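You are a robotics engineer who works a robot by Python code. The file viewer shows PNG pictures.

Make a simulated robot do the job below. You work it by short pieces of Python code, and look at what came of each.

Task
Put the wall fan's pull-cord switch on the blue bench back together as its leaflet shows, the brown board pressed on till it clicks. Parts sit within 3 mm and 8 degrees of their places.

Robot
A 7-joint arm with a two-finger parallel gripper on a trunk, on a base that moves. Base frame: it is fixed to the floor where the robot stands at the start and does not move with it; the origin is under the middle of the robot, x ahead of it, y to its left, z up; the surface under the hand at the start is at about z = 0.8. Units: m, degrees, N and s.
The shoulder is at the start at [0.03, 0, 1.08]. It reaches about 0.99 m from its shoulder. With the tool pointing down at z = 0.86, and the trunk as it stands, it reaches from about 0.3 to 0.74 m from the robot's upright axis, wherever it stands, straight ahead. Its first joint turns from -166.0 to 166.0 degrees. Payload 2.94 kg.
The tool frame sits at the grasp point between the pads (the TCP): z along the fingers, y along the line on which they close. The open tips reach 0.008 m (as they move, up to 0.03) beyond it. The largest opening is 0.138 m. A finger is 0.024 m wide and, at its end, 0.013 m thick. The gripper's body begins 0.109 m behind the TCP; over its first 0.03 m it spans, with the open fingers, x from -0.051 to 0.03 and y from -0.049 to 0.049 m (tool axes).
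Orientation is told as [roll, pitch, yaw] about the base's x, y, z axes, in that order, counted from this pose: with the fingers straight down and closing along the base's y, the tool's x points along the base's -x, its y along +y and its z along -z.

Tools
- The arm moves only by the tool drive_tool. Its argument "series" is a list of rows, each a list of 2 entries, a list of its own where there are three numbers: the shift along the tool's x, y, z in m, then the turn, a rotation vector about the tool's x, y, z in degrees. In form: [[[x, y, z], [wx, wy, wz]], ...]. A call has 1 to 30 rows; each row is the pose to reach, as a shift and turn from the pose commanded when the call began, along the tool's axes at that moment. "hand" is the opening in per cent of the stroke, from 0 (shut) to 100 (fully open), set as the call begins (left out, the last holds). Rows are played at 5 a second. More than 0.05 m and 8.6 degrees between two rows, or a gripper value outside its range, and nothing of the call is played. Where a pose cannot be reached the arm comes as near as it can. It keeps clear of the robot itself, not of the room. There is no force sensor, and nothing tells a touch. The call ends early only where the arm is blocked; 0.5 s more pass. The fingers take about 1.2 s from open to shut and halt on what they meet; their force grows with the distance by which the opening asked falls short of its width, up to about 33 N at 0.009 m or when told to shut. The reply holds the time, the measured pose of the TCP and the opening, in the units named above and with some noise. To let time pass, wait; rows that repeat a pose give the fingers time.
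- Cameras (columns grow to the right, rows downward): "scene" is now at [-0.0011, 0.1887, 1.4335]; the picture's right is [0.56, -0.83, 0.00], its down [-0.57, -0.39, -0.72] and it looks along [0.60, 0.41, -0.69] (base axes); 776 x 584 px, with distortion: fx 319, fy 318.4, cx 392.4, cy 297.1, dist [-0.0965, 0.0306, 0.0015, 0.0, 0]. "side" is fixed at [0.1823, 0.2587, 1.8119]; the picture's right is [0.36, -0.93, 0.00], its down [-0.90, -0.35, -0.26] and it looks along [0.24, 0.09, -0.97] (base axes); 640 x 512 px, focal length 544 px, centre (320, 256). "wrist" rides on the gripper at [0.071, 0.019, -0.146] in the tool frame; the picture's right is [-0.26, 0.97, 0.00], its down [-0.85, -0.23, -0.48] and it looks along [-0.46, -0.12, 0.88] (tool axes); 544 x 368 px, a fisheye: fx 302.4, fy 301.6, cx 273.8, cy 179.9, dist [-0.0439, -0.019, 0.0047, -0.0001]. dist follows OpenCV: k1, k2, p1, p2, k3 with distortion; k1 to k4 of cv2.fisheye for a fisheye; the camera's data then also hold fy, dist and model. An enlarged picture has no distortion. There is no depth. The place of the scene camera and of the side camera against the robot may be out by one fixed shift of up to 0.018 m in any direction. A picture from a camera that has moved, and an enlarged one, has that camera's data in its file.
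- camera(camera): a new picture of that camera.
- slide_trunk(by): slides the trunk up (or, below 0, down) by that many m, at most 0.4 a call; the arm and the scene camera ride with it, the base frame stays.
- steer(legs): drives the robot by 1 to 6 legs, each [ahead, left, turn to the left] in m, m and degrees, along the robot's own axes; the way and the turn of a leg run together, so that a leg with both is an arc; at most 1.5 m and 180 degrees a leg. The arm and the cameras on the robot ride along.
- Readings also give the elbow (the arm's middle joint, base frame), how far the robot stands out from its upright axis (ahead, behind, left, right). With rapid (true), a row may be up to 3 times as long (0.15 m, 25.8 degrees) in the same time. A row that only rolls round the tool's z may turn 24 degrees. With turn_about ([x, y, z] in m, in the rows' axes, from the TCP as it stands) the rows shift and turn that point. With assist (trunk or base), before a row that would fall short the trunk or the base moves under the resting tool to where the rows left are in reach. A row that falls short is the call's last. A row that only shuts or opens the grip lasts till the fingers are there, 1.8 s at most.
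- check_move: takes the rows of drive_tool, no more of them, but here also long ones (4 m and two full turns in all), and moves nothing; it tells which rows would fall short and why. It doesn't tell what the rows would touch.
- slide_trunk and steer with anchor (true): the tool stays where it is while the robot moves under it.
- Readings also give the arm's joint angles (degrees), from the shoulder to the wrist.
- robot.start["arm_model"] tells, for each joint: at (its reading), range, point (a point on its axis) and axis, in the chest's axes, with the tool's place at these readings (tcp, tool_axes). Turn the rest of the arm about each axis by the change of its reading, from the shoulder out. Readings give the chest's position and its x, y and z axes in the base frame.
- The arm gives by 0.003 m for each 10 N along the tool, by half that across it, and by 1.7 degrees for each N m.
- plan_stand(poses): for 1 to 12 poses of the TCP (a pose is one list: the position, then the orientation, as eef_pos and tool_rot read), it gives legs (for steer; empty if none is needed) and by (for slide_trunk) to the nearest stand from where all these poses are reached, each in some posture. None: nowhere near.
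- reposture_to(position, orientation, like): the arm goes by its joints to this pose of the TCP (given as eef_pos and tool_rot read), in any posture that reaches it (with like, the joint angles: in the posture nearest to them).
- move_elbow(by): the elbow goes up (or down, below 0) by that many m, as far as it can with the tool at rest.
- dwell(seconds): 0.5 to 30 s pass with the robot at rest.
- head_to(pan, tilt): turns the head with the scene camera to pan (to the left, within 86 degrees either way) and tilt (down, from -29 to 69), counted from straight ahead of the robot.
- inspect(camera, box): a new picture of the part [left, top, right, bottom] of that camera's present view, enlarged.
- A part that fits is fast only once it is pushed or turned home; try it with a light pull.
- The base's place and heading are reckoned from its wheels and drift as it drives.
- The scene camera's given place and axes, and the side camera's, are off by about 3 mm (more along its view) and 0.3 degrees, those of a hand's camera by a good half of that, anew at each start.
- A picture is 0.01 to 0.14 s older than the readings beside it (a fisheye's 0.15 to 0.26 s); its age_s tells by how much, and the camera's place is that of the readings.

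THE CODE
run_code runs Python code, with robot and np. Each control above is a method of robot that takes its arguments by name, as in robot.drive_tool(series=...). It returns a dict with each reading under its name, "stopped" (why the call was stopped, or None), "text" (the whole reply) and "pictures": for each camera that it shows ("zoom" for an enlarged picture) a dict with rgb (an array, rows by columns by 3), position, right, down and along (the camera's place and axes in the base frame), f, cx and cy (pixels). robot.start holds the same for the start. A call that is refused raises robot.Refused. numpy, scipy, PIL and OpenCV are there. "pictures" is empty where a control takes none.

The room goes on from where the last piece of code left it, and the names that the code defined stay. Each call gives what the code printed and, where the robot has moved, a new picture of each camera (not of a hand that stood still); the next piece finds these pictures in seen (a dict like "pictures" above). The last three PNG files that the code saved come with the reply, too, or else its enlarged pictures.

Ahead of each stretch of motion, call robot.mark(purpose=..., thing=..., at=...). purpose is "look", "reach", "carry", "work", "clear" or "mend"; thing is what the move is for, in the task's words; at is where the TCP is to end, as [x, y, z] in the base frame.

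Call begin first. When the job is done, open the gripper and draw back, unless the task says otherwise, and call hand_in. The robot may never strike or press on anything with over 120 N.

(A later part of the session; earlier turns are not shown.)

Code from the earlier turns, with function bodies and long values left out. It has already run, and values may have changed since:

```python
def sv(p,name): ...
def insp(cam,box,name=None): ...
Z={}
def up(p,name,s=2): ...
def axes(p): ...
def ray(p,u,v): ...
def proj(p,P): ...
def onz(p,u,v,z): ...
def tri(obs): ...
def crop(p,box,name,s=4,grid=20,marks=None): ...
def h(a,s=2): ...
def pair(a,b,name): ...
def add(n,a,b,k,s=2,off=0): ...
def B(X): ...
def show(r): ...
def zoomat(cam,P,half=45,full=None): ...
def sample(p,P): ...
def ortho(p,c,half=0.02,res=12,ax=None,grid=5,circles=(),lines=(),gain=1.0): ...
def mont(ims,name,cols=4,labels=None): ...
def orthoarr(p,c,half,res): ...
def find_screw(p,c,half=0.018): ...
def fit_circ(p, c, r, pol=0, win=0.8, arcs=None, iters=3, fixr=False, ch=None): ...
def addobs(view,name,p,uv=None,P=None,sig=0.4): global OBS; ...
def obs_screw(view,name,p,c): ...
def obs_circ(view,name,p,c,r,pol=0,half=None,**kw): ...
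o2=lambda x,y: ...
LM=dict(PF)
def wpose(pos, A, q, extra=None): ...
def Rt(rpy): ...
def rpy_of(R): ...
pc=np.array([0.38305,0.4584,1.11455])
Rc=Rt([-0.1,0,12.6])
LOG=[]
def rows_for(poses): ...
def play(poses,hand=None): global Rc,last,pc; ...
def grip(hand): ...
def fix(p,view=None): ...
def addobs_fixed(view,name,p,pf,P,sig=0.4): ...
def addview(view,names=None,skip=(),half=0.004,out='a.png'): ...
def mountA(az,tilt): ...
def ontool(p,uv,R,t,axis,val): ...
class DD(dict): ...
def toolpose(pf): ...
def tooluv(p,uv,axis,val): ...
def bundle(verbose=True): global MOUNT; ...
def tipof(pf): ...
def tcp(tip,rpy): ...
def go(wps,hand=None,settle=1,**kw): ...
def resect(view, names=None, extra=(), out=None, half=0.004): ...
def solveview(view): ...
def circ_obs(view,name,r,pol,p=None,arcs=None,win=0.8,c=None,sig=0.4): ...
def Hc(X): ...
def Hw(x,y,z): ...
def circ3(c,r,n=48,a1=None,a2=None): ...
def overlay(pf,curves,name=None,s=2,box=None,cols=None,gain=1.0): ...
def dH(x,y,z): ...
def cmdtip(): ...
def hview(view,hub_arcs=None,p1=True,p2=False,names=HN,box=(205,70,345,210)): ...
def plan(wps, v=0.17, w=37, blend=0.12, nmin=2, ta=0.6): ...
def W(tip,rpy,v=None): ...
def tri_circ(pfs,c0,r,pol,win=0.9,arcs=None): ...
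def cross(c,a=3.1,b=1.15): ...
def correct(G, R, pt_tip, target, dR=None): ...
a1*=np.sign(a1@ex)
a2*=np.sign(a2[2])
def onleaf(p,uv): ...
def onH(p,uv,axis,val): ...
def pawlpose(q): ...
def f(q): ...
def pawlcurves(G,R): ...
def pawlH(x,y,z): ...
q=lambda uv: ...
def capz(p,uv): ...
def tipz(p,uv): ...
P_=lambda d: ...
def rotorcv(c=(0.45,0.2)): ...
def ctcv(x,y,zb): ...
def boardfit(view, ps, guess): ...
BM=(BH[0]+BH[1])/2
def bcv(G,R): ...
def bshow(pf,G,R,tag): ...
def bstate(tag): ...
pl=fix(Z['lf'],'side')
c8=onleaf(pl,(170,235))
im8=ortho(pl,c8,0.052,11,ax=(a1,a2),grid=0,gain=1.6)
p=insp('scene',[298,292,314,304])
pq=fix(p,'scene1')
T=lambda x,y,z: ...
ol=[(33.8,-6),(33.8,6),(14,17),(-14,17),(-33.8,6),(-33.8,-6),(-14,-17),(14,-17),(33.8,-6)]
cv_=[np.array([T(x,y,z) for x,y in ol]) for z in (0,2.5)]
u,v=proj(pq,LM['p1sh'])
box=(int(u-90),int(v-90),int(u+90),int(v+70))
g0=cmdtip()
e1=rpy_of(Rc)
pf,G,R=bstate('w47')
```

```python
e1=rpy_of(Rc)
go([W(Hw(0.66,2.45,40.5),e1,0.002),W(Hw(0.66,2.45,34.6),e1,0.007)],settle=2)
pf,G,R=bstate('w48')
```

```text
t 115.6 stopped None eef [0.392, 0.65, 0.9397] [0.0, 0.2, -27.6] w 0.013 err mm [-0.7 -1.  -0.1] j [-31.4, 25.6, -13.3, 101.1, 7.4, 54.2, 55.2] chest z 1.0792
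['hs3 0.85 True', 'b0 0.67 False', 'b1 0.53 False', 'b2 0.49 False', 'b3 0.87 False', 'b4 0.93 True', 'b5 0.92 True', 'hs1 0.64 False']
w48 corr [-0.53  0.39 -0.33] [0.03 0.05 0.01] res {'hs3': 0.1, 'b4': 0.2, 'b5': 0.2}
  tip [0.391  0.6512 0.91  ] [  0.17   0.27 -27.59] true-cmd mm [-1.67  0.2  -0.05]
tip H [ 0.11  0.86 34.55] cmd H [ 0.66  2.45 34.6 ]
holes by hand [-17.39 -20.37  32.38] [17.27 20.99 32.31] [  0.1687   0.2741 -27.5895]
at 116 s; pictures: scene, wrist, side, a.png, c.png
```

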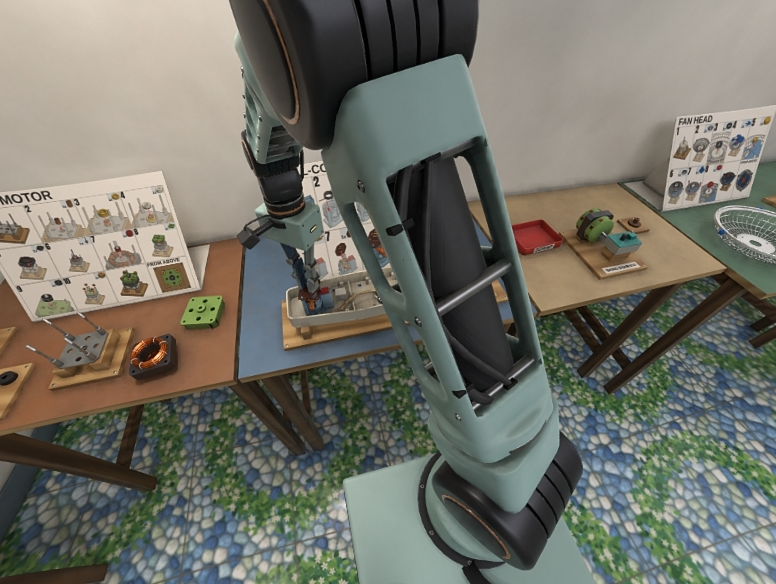

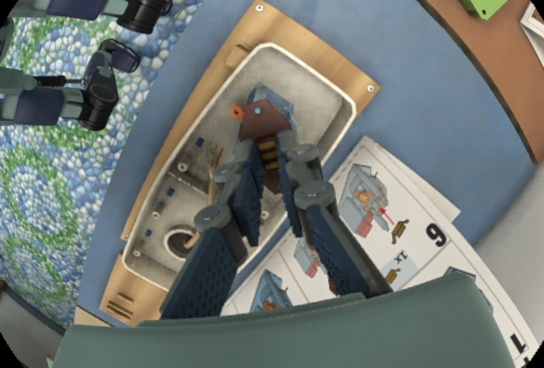

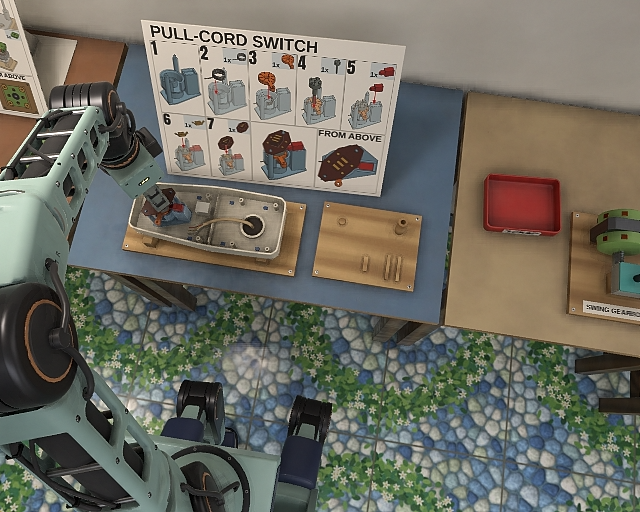

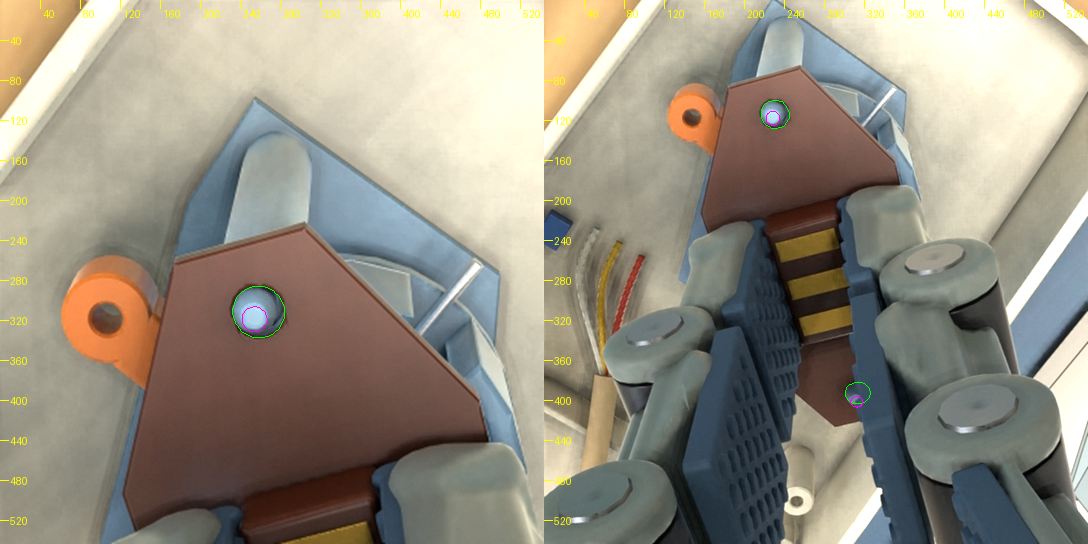

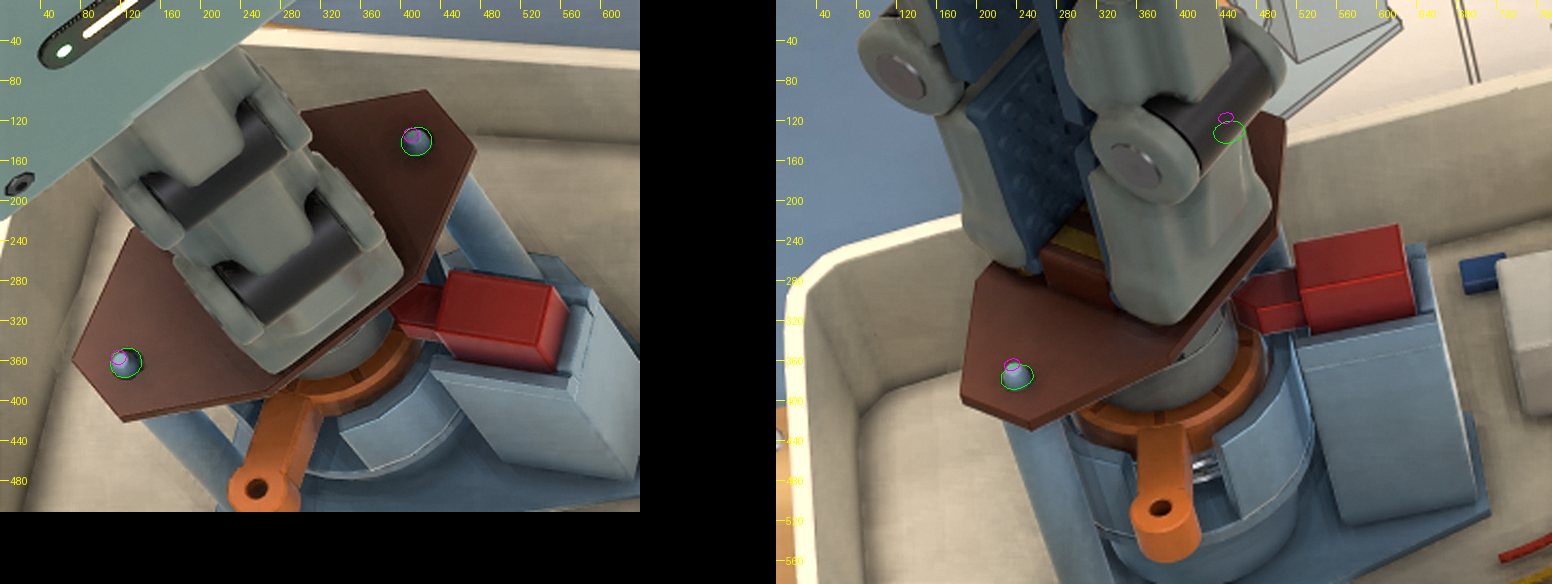

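```python
print(Hc(cmdtip()), rpy_of(Rc))
```

```text
[ 0.66  2.45 34.6 ] [  0.       0.     -27.6764]
at 116 s; pictures: none, as the robot has not moved
```

```python
e1=rpy_of(Rc)
robot.mark(purpose='work',thing='brown board',at=[float(v) for v in tcp(Hw(0.66,2.3,32.95),e1)[0]])
r=go([W(Hw(0.66,2.3,21),e1,0.006)],settle=5)
pf,G,R=bstate('w49')
```

```text
t 119.7 stopped None eef [0.392, 0.6517, 0.9386] [0.5, 0.1, -27.7] w 0.013 err mm [-0.5  0.7 12.4] j [-31.3, 25.8, -13.2, 101.3, 7.6, 53.5, 55.1] chest z 1.0794
['hs3 0.85 True', 'b0 0.76 False', 'b1 0.56 False', 'b2 0.47 False', 'b3 0.88 False', 'b4 0.93 True', 'b5 0.93 True', 'hs1 0.72 True']
w49 corr [-0.87 -0.56  0.15] [-0.03  0.03  0.05] res {'hs3': 0.1, 'b4': 0.1, 'b5': 0.3, 'hs1': 0.4}
  tip [0.3907 0.6512 0.9083] [  0.47   0.22 -27.59] true-cmd mm [-1.78  0.2  11.81]
tip H [ 0.08  0.6  32.81] cmd H [ 0.66  2.3  21.  ]
holes by hand [-17.43 -20.62  30.61] [17.23 20.74 30.59] [  0.4671   0.2183 -27.5948]
at 120 s; pictures: scene, wrist, side, a.png, c.png
```

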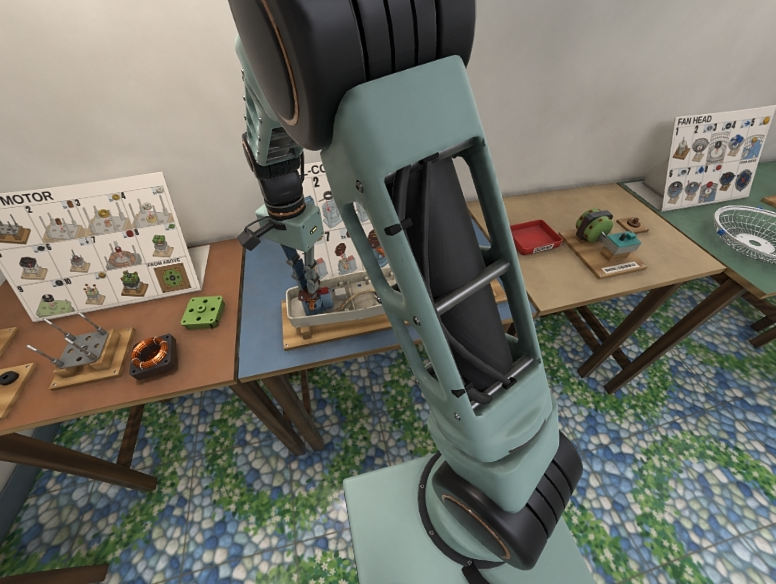

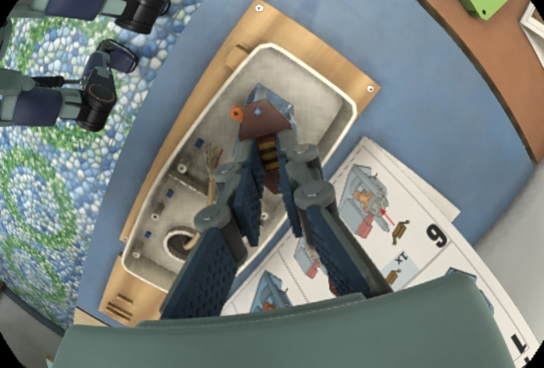

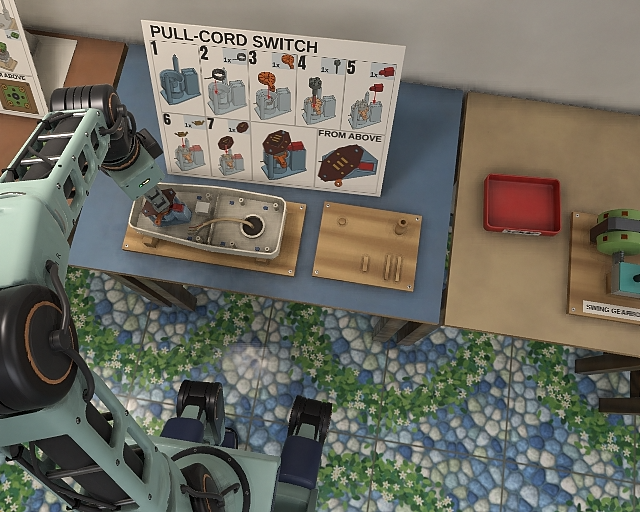

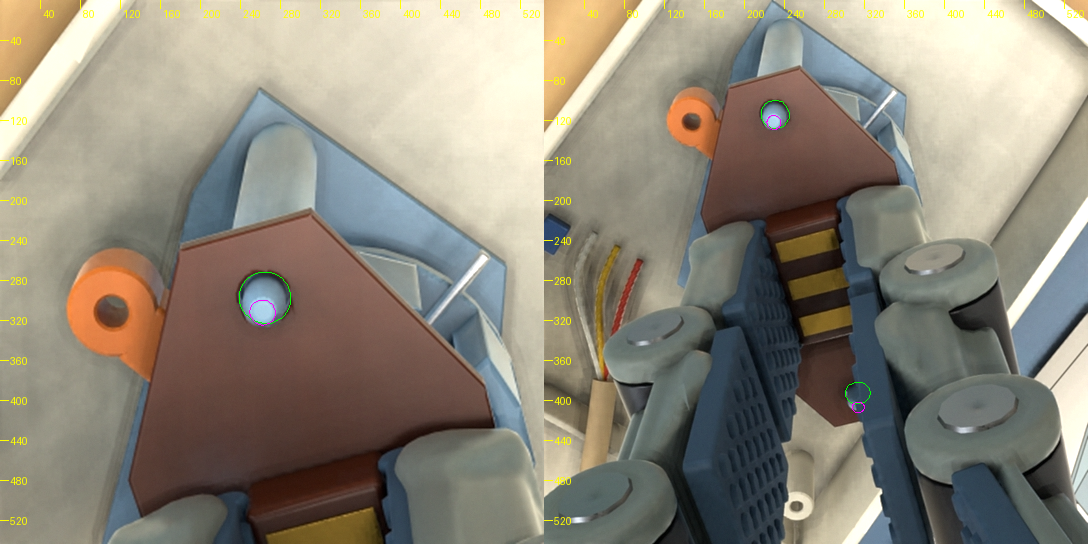

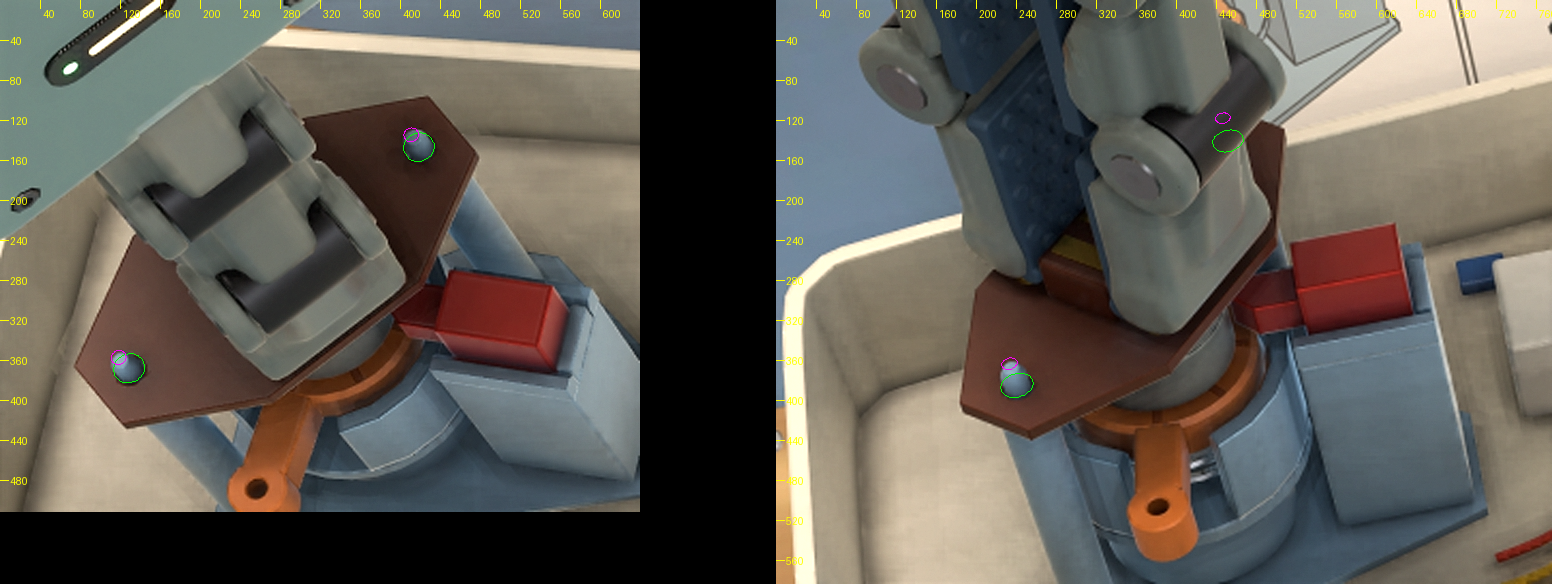

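```python
r=go([W(Hw(0.66,2.3,33.7),e1,0.006)],settle=3)
pf,G,R=bstate('w50')
```

```text
t 123.2 stopped None eef [0.3921, 0.6518, 0.9386] [0.2, 0.3, -27.5] w 0.013 err mm [-0.4  0.8 -0.3] j [-31.4, 25.7, -13.2, 101.3, 7.4, 53.8, 55.1] chest z 1.0793
['hs0 0.86 True', 'hs3 0.85 True', 'b0 0.83 True', 'b1 0.56 False', 'b2 0.55 False', 'b3 0.86 False', 'b4 0.93 True', 'b5 0.92 True', 'hs1 0.66 False']
w50 corr [ 0.62 -1.07 -0.16] [ 0.04 -0.06  0.03] res {'hs0': 0.4, 'hs3': 0.5, 'b0': 1.2, 'b4': 0.7, 'b5': 0.2}
  tip [0.3906 0.6511 0.9084] [  0.22   0.28 -27.56] true-cmd mm [-1.9   0.14 -0.81]
tip H [ 0.12  0.48 32.89] cmd H [ 0.66  2.3  33.7 ]
holes by hand [-17.37 -20.76  30.73] [17.27 20.62 30.65] [  0.2153   0.2831 -27.5573]
at 123 s; pictures: scene, wrist, side, a.png, c.png
```

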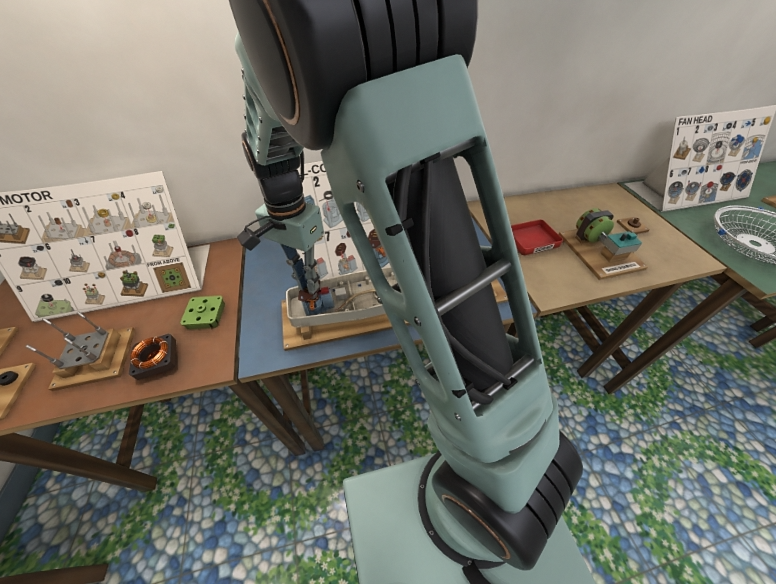

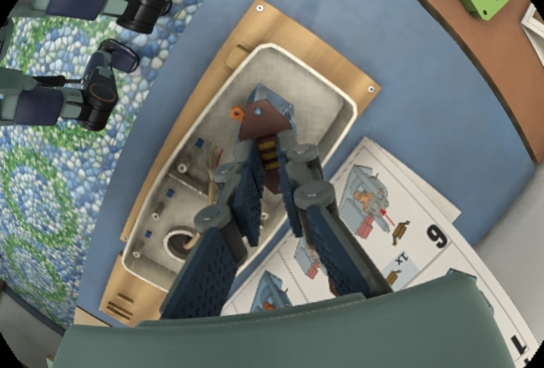

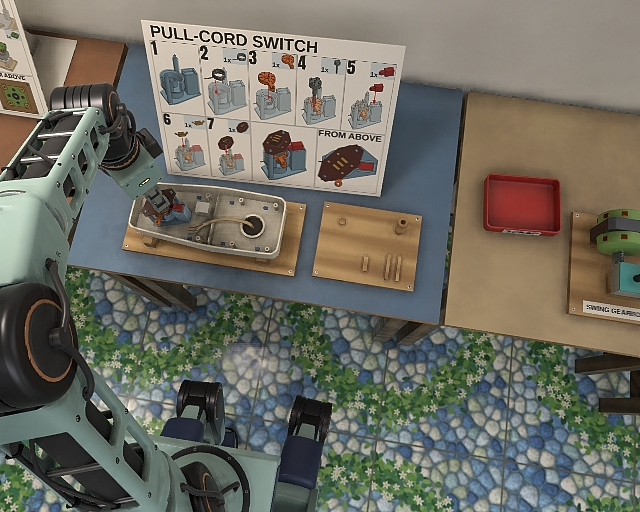

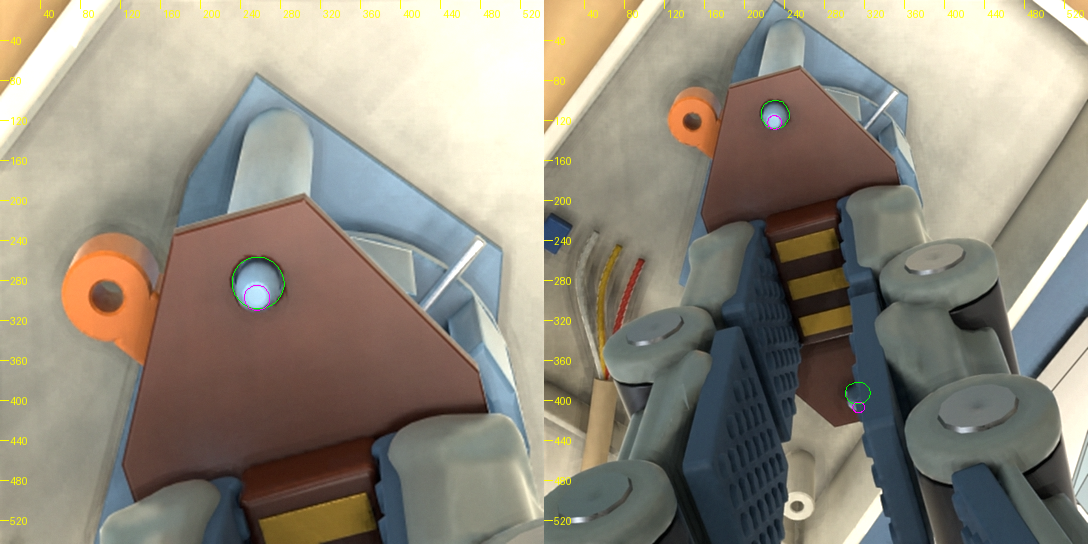

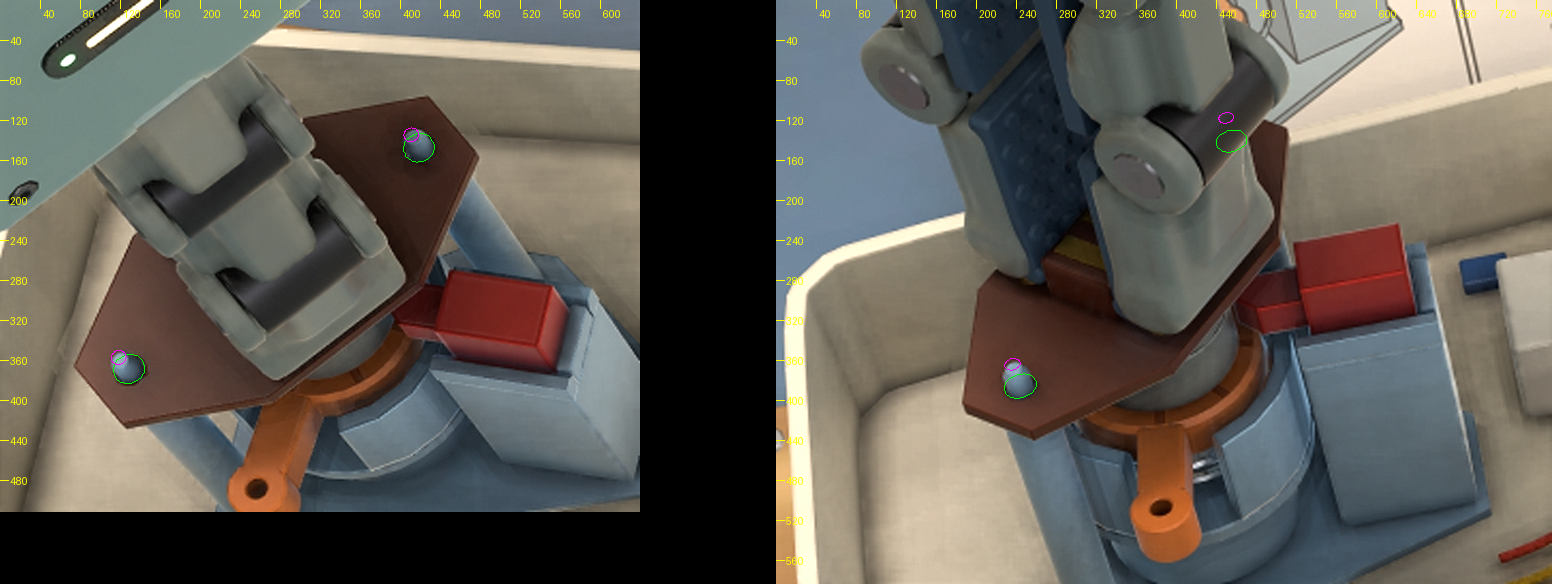

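```python
for l in LOG[-14:]:
    p,e,ep,tr,w,t=l
    print(t, 'cmd',Hc(p).round(2),'err',((np.array(ep)-p)*1e3).round(1),tr,w)
rs=[]
for i in range(6):
    r=robot.camera(camera='side')
    if 'eef_pos' in r: rs.append(r['eef_pos'])
if rs: print(((np.mean(rs,0)-pc)*1e3).round(2), (np.std(rs,0)*1e3).round(2))
```

```text
89.2 cmd [ 1.14  1.34 51.17] err [0.3 0.  2.5] [0.2, 0.3, -77.2] 0.0108
90.5 cmd [ 1.14  1.34 79.17] err [-0.6  0.  -0.8] [0.1, 0.3, -77.2] 0.0112
95.3 cmd [427.76 -27.46 -24.23] err [-0.3 -0.7 -0.8] [0.0, 0.0, -77.8] 0.022
96.1 cmd [427.76 -27.46 -24.23] err [-0.3 -0.7 -0.8] [-0.1, 0.0, -77.8] 0.013
101.0 cmd [ 0.07  1.73 73.27] err [-1.2 -1.   0.6] [0.2, 0.3, -27.6] 0.013
102.5 cmd [ 0.72  2.08 69.87] err [-0.   0.2 -0. ] [0.1, 0.3, -27.6] 0.013
104.6 cmd [ 0.62  1.88 62.37] err [-0.2 -0.5  0.9] [0.0, 0.3, -27.6] 0.013
107.3 cmd [ 0.62  1.93 54.87] err [-0.4 -0.6  8.4] [0.3, 0.2, -27.6] 0.013
109.8 cmd [ 0.62  1.93 65.17] err [-0.7 -0.6  0.5] [0.0, 0.2, -27.6] 0.013
111.4 cmd [ 0.62  1.93 77.7 ] err [ 0.  -0.2  0.4] [0.0, 0.2, -27.6] 0.013
113.3 cmd [ 0.62  1.9  70.3 ] err [-1.9  0.4 -1.4] [0.0, 0.2, -27.6] 0.013
115.6 cmd [ 0.66  2.45 64.3 ] err [-0.7 -1.  -0.1] [0.0, 0.2, -27.6] 0.013
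119.7 cmd [ 0.66  2.3  50.7 ] err [-0.5  0.7 12.4] [0.5, 0.1, -27.7] 0.013
123.2 cmd [ 0.66  2.3  63.4 ] err [-0.4  0.8 -0.3] [0.2, 0.3, -27.5] 0.013
at 123 s; pictures: none, as the robot has not moved
```

```python
r=go([W(Hw(0.66,2.3,34.9),e1,0.004)],settle=3)
pf,G,R=bstate('w51')
```

```text
t 124.7 stopped None eef [0.3922, 0.6518, 0.9386] [0.1, 0.3, -27.5] w 0.013 err mm [-0.3  0.8 -1.5] j [-31.3, 25.7, -13.2, 101.2, 7.4, 54.0, 55.1] chest z 1.0792
['hs3 0.85 True', 'b0 0.86 True', 'b1 0.44 False', 'b2 0.53 False', 'b3 0.89 False', 'b4 0.93 True', 'b5 0.92 True', 'hs1 0.64 False']
w51 corr [-0.23  0.16  0.28] [ 0.09 -0.04  0.05] res {'hs3': 0.3, 'b0': 0.7, 'b4': 0.5, 'b5': 0.4}
  tip [0.3906 0.6511 0.9084] [  0.12   0.33 -27.54] true-cmd mm [-1.9   0.1  -2.01]
tip H [ 0.16  0.46 32.89] cmd H [ 0.66  2.3  34.9 ]
holes by hand [-17.33 -20.79  30.75] [17.3  20.6  30.63] [  0.1204   0.3337 -27.5385]
at 125 s; pictures: scene, wrist, side, a.png, c.png
```

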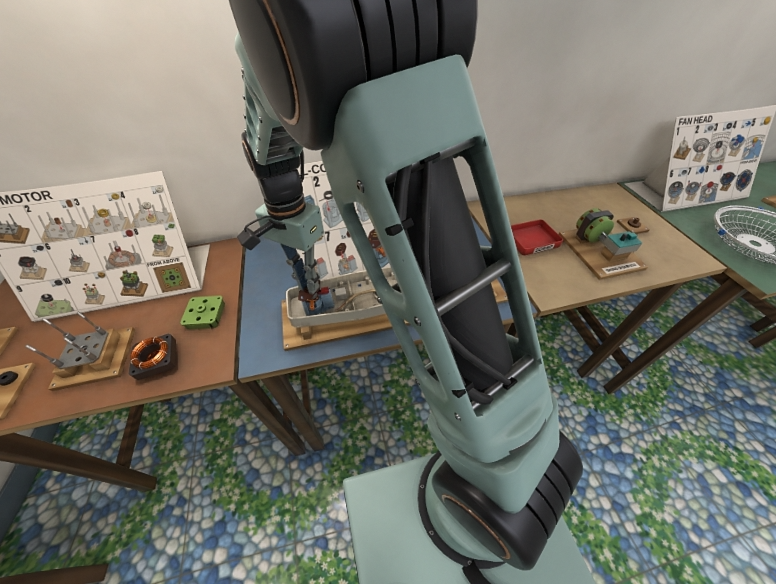

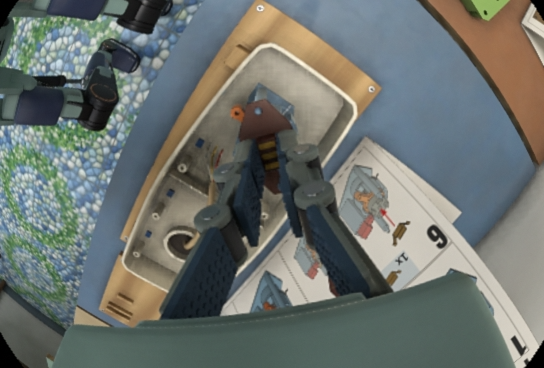

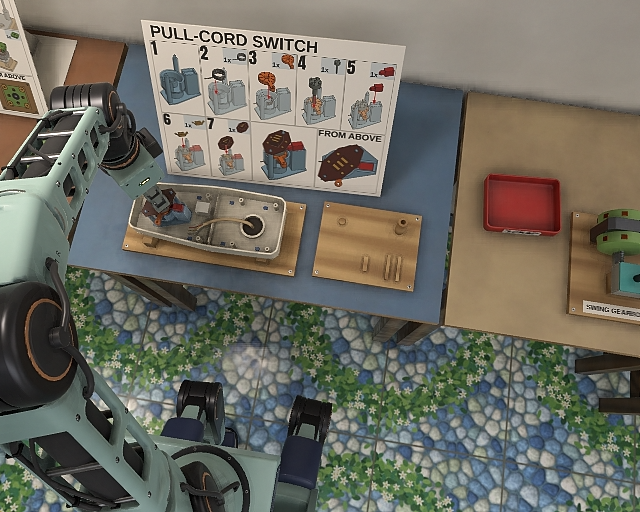

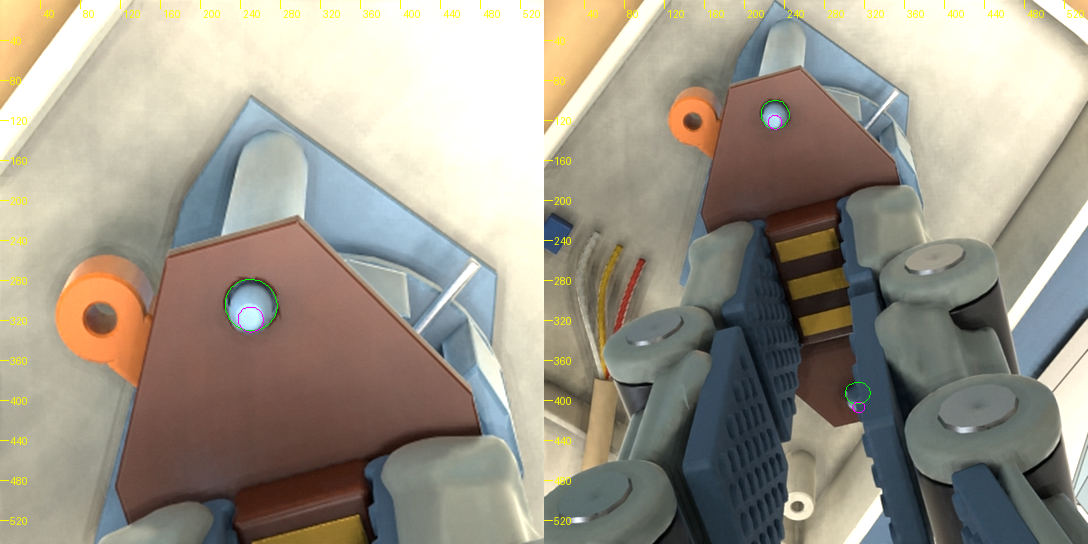

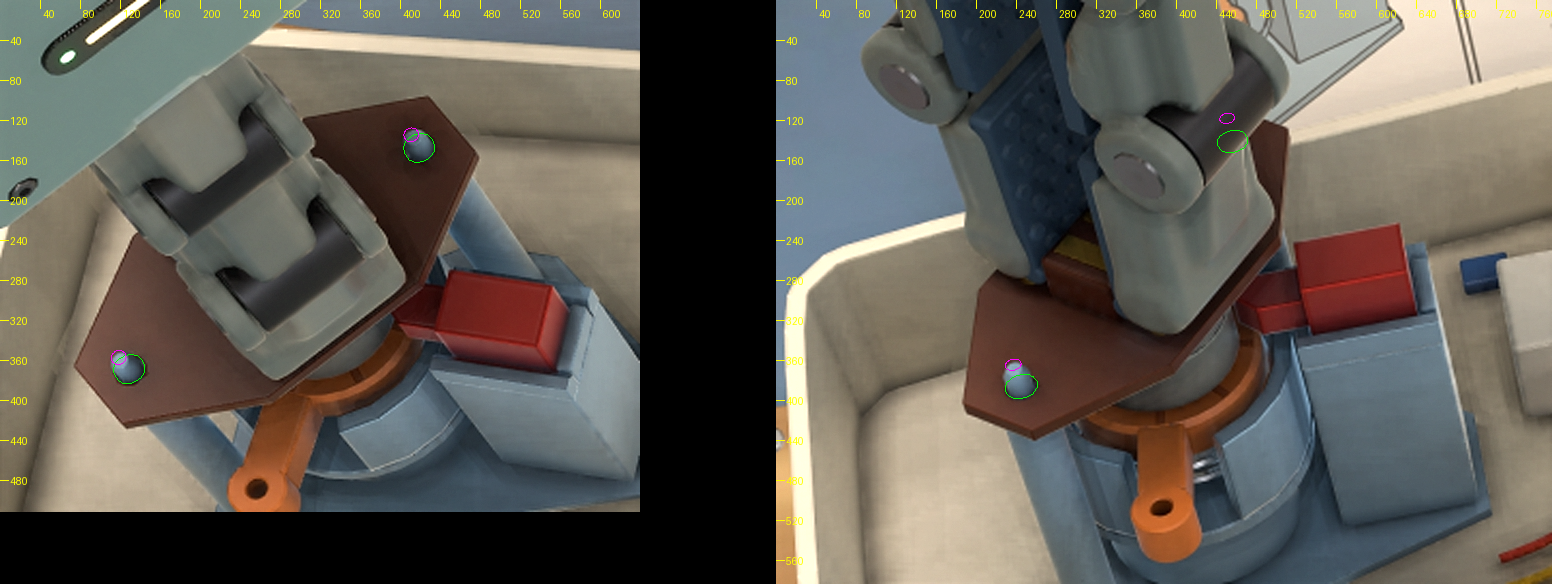

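```python
tipE=Hw(0.66,2.3,150)
robot.mark(purpose='clear',thing='brown board',at=[float(v) for v in tcp(tipE,e1)[0]])
r=grip(24)
r=go([W(Hw(0.66,2.3,55),e1,0.04),W(tipE,e1,0.12)],hand=50,settle=1)
a=insp('side',[135,180,190,224]); b=insp('scene',[293,277,331,306]); c=insp('wrist',[200,100,300,168])
```

```text
t 125.5 stopped None eef [0.3927, 0.6504, 0.9403] [0.1, 0.3, -27.5] w 0.0333 err mm [ 0.2 -0.6  0.2] j [-31.3, 25.7, -13.2, 100.9, 7.4, 54.4, 55.1] chest z 1.0793
t 128.3 stopped None eef [0.3926, 0.6504, 1.0551] [0.1, 0.3, -27.5] w 0.0691 err mm [ 0.1 -0.6 -0.1] j [-31.8, 18.5, -13.9, 91.4, 5.0, 70.7, 57.1] chest z 1.0793
at 128 s; pictures: scene, wrist, side, 813_zoom.png, 814_zoom.png, 815_zoom.png
```

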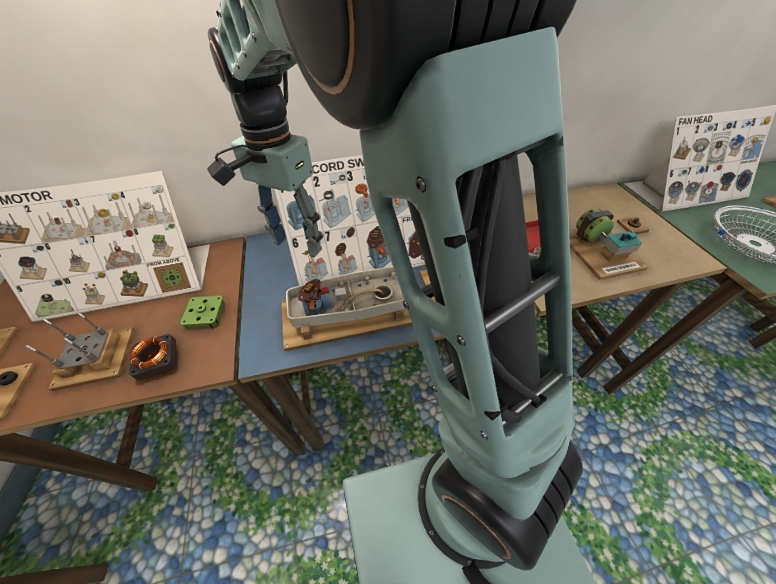

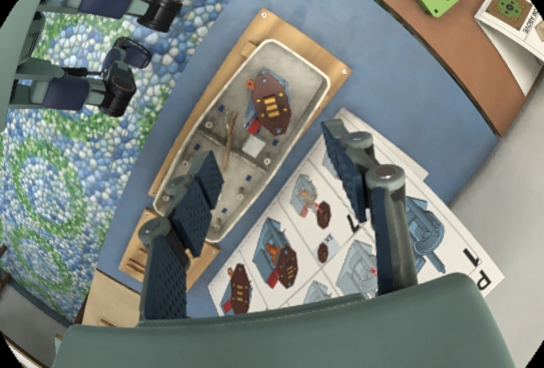

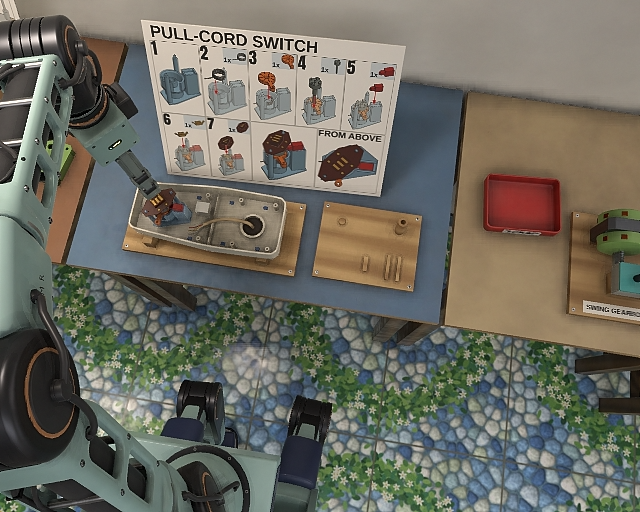

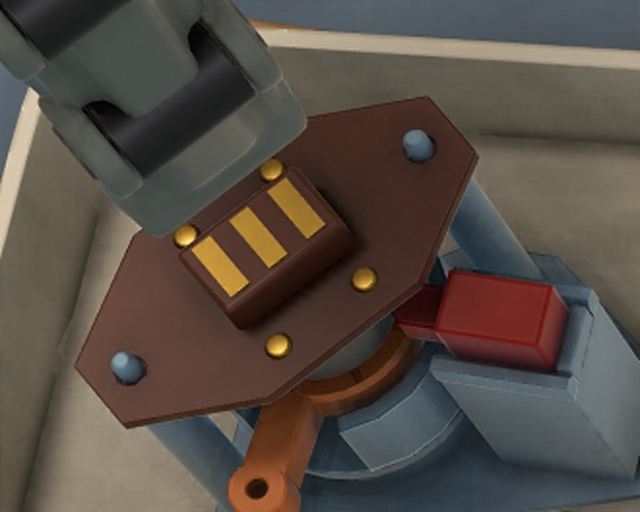

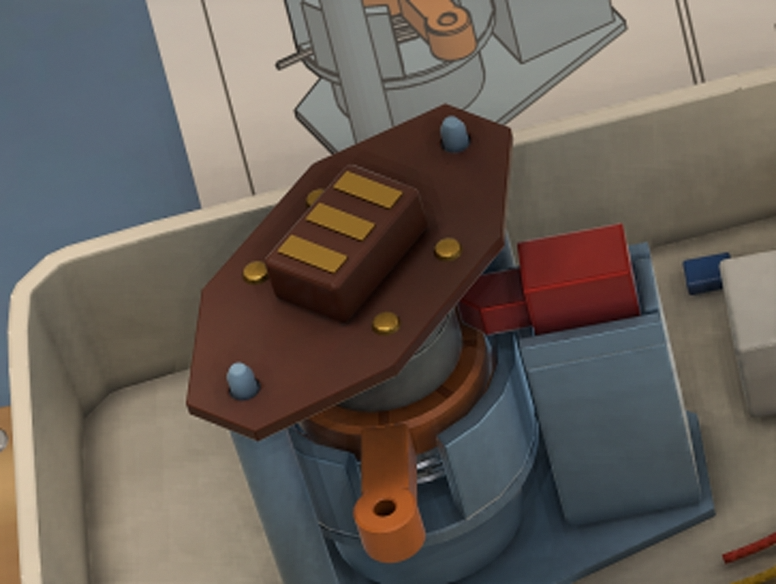

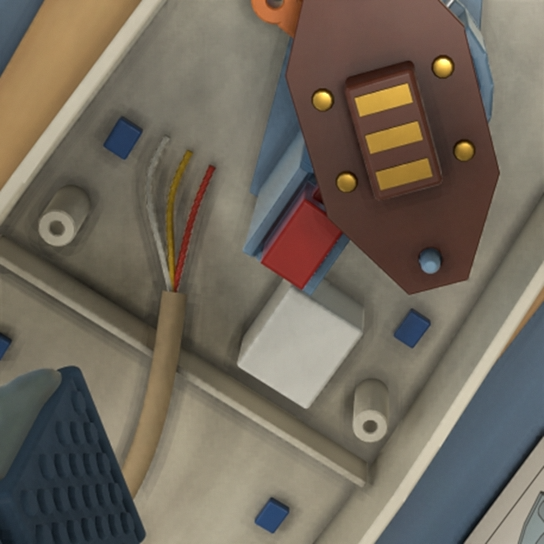

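```python
a=insp('side',[310,135,385,195]); b=insp('side',[245,122,320,186]); c=insp('wrist',[232,62,312,142])
```

```text
at 128 s; pictures: 817_zoom.png, 818_zoom.png, 819_zoom.png
```

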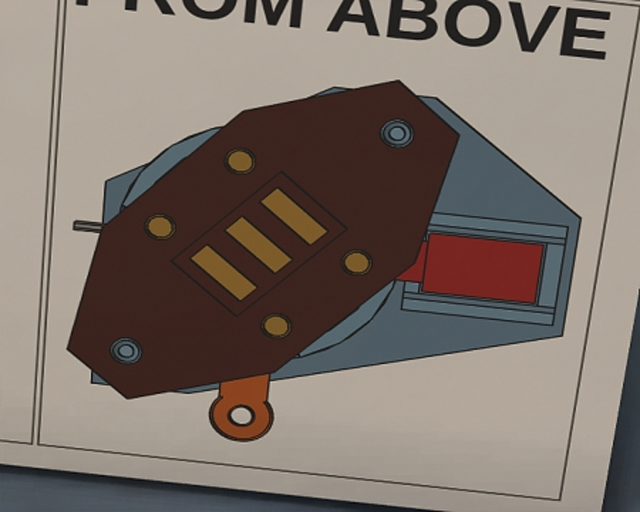

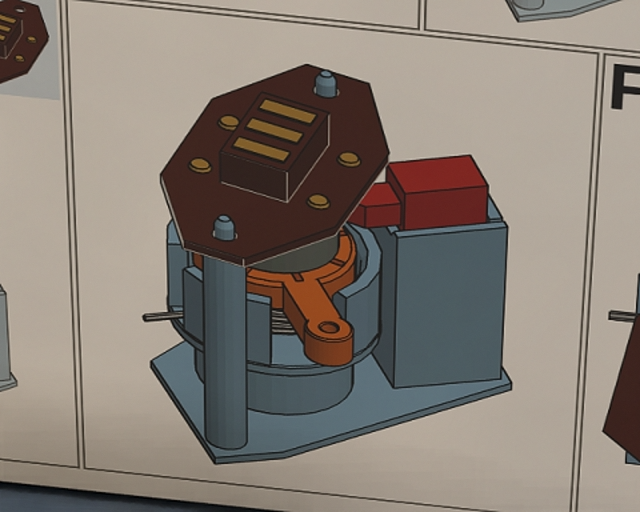

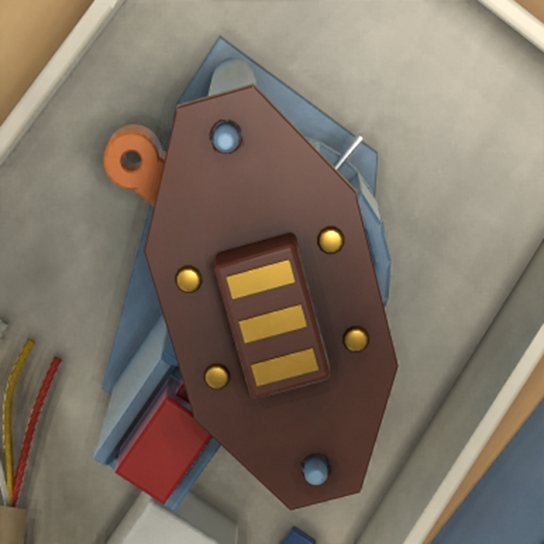

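Request:
hand_in()

```text
Handed in.
```

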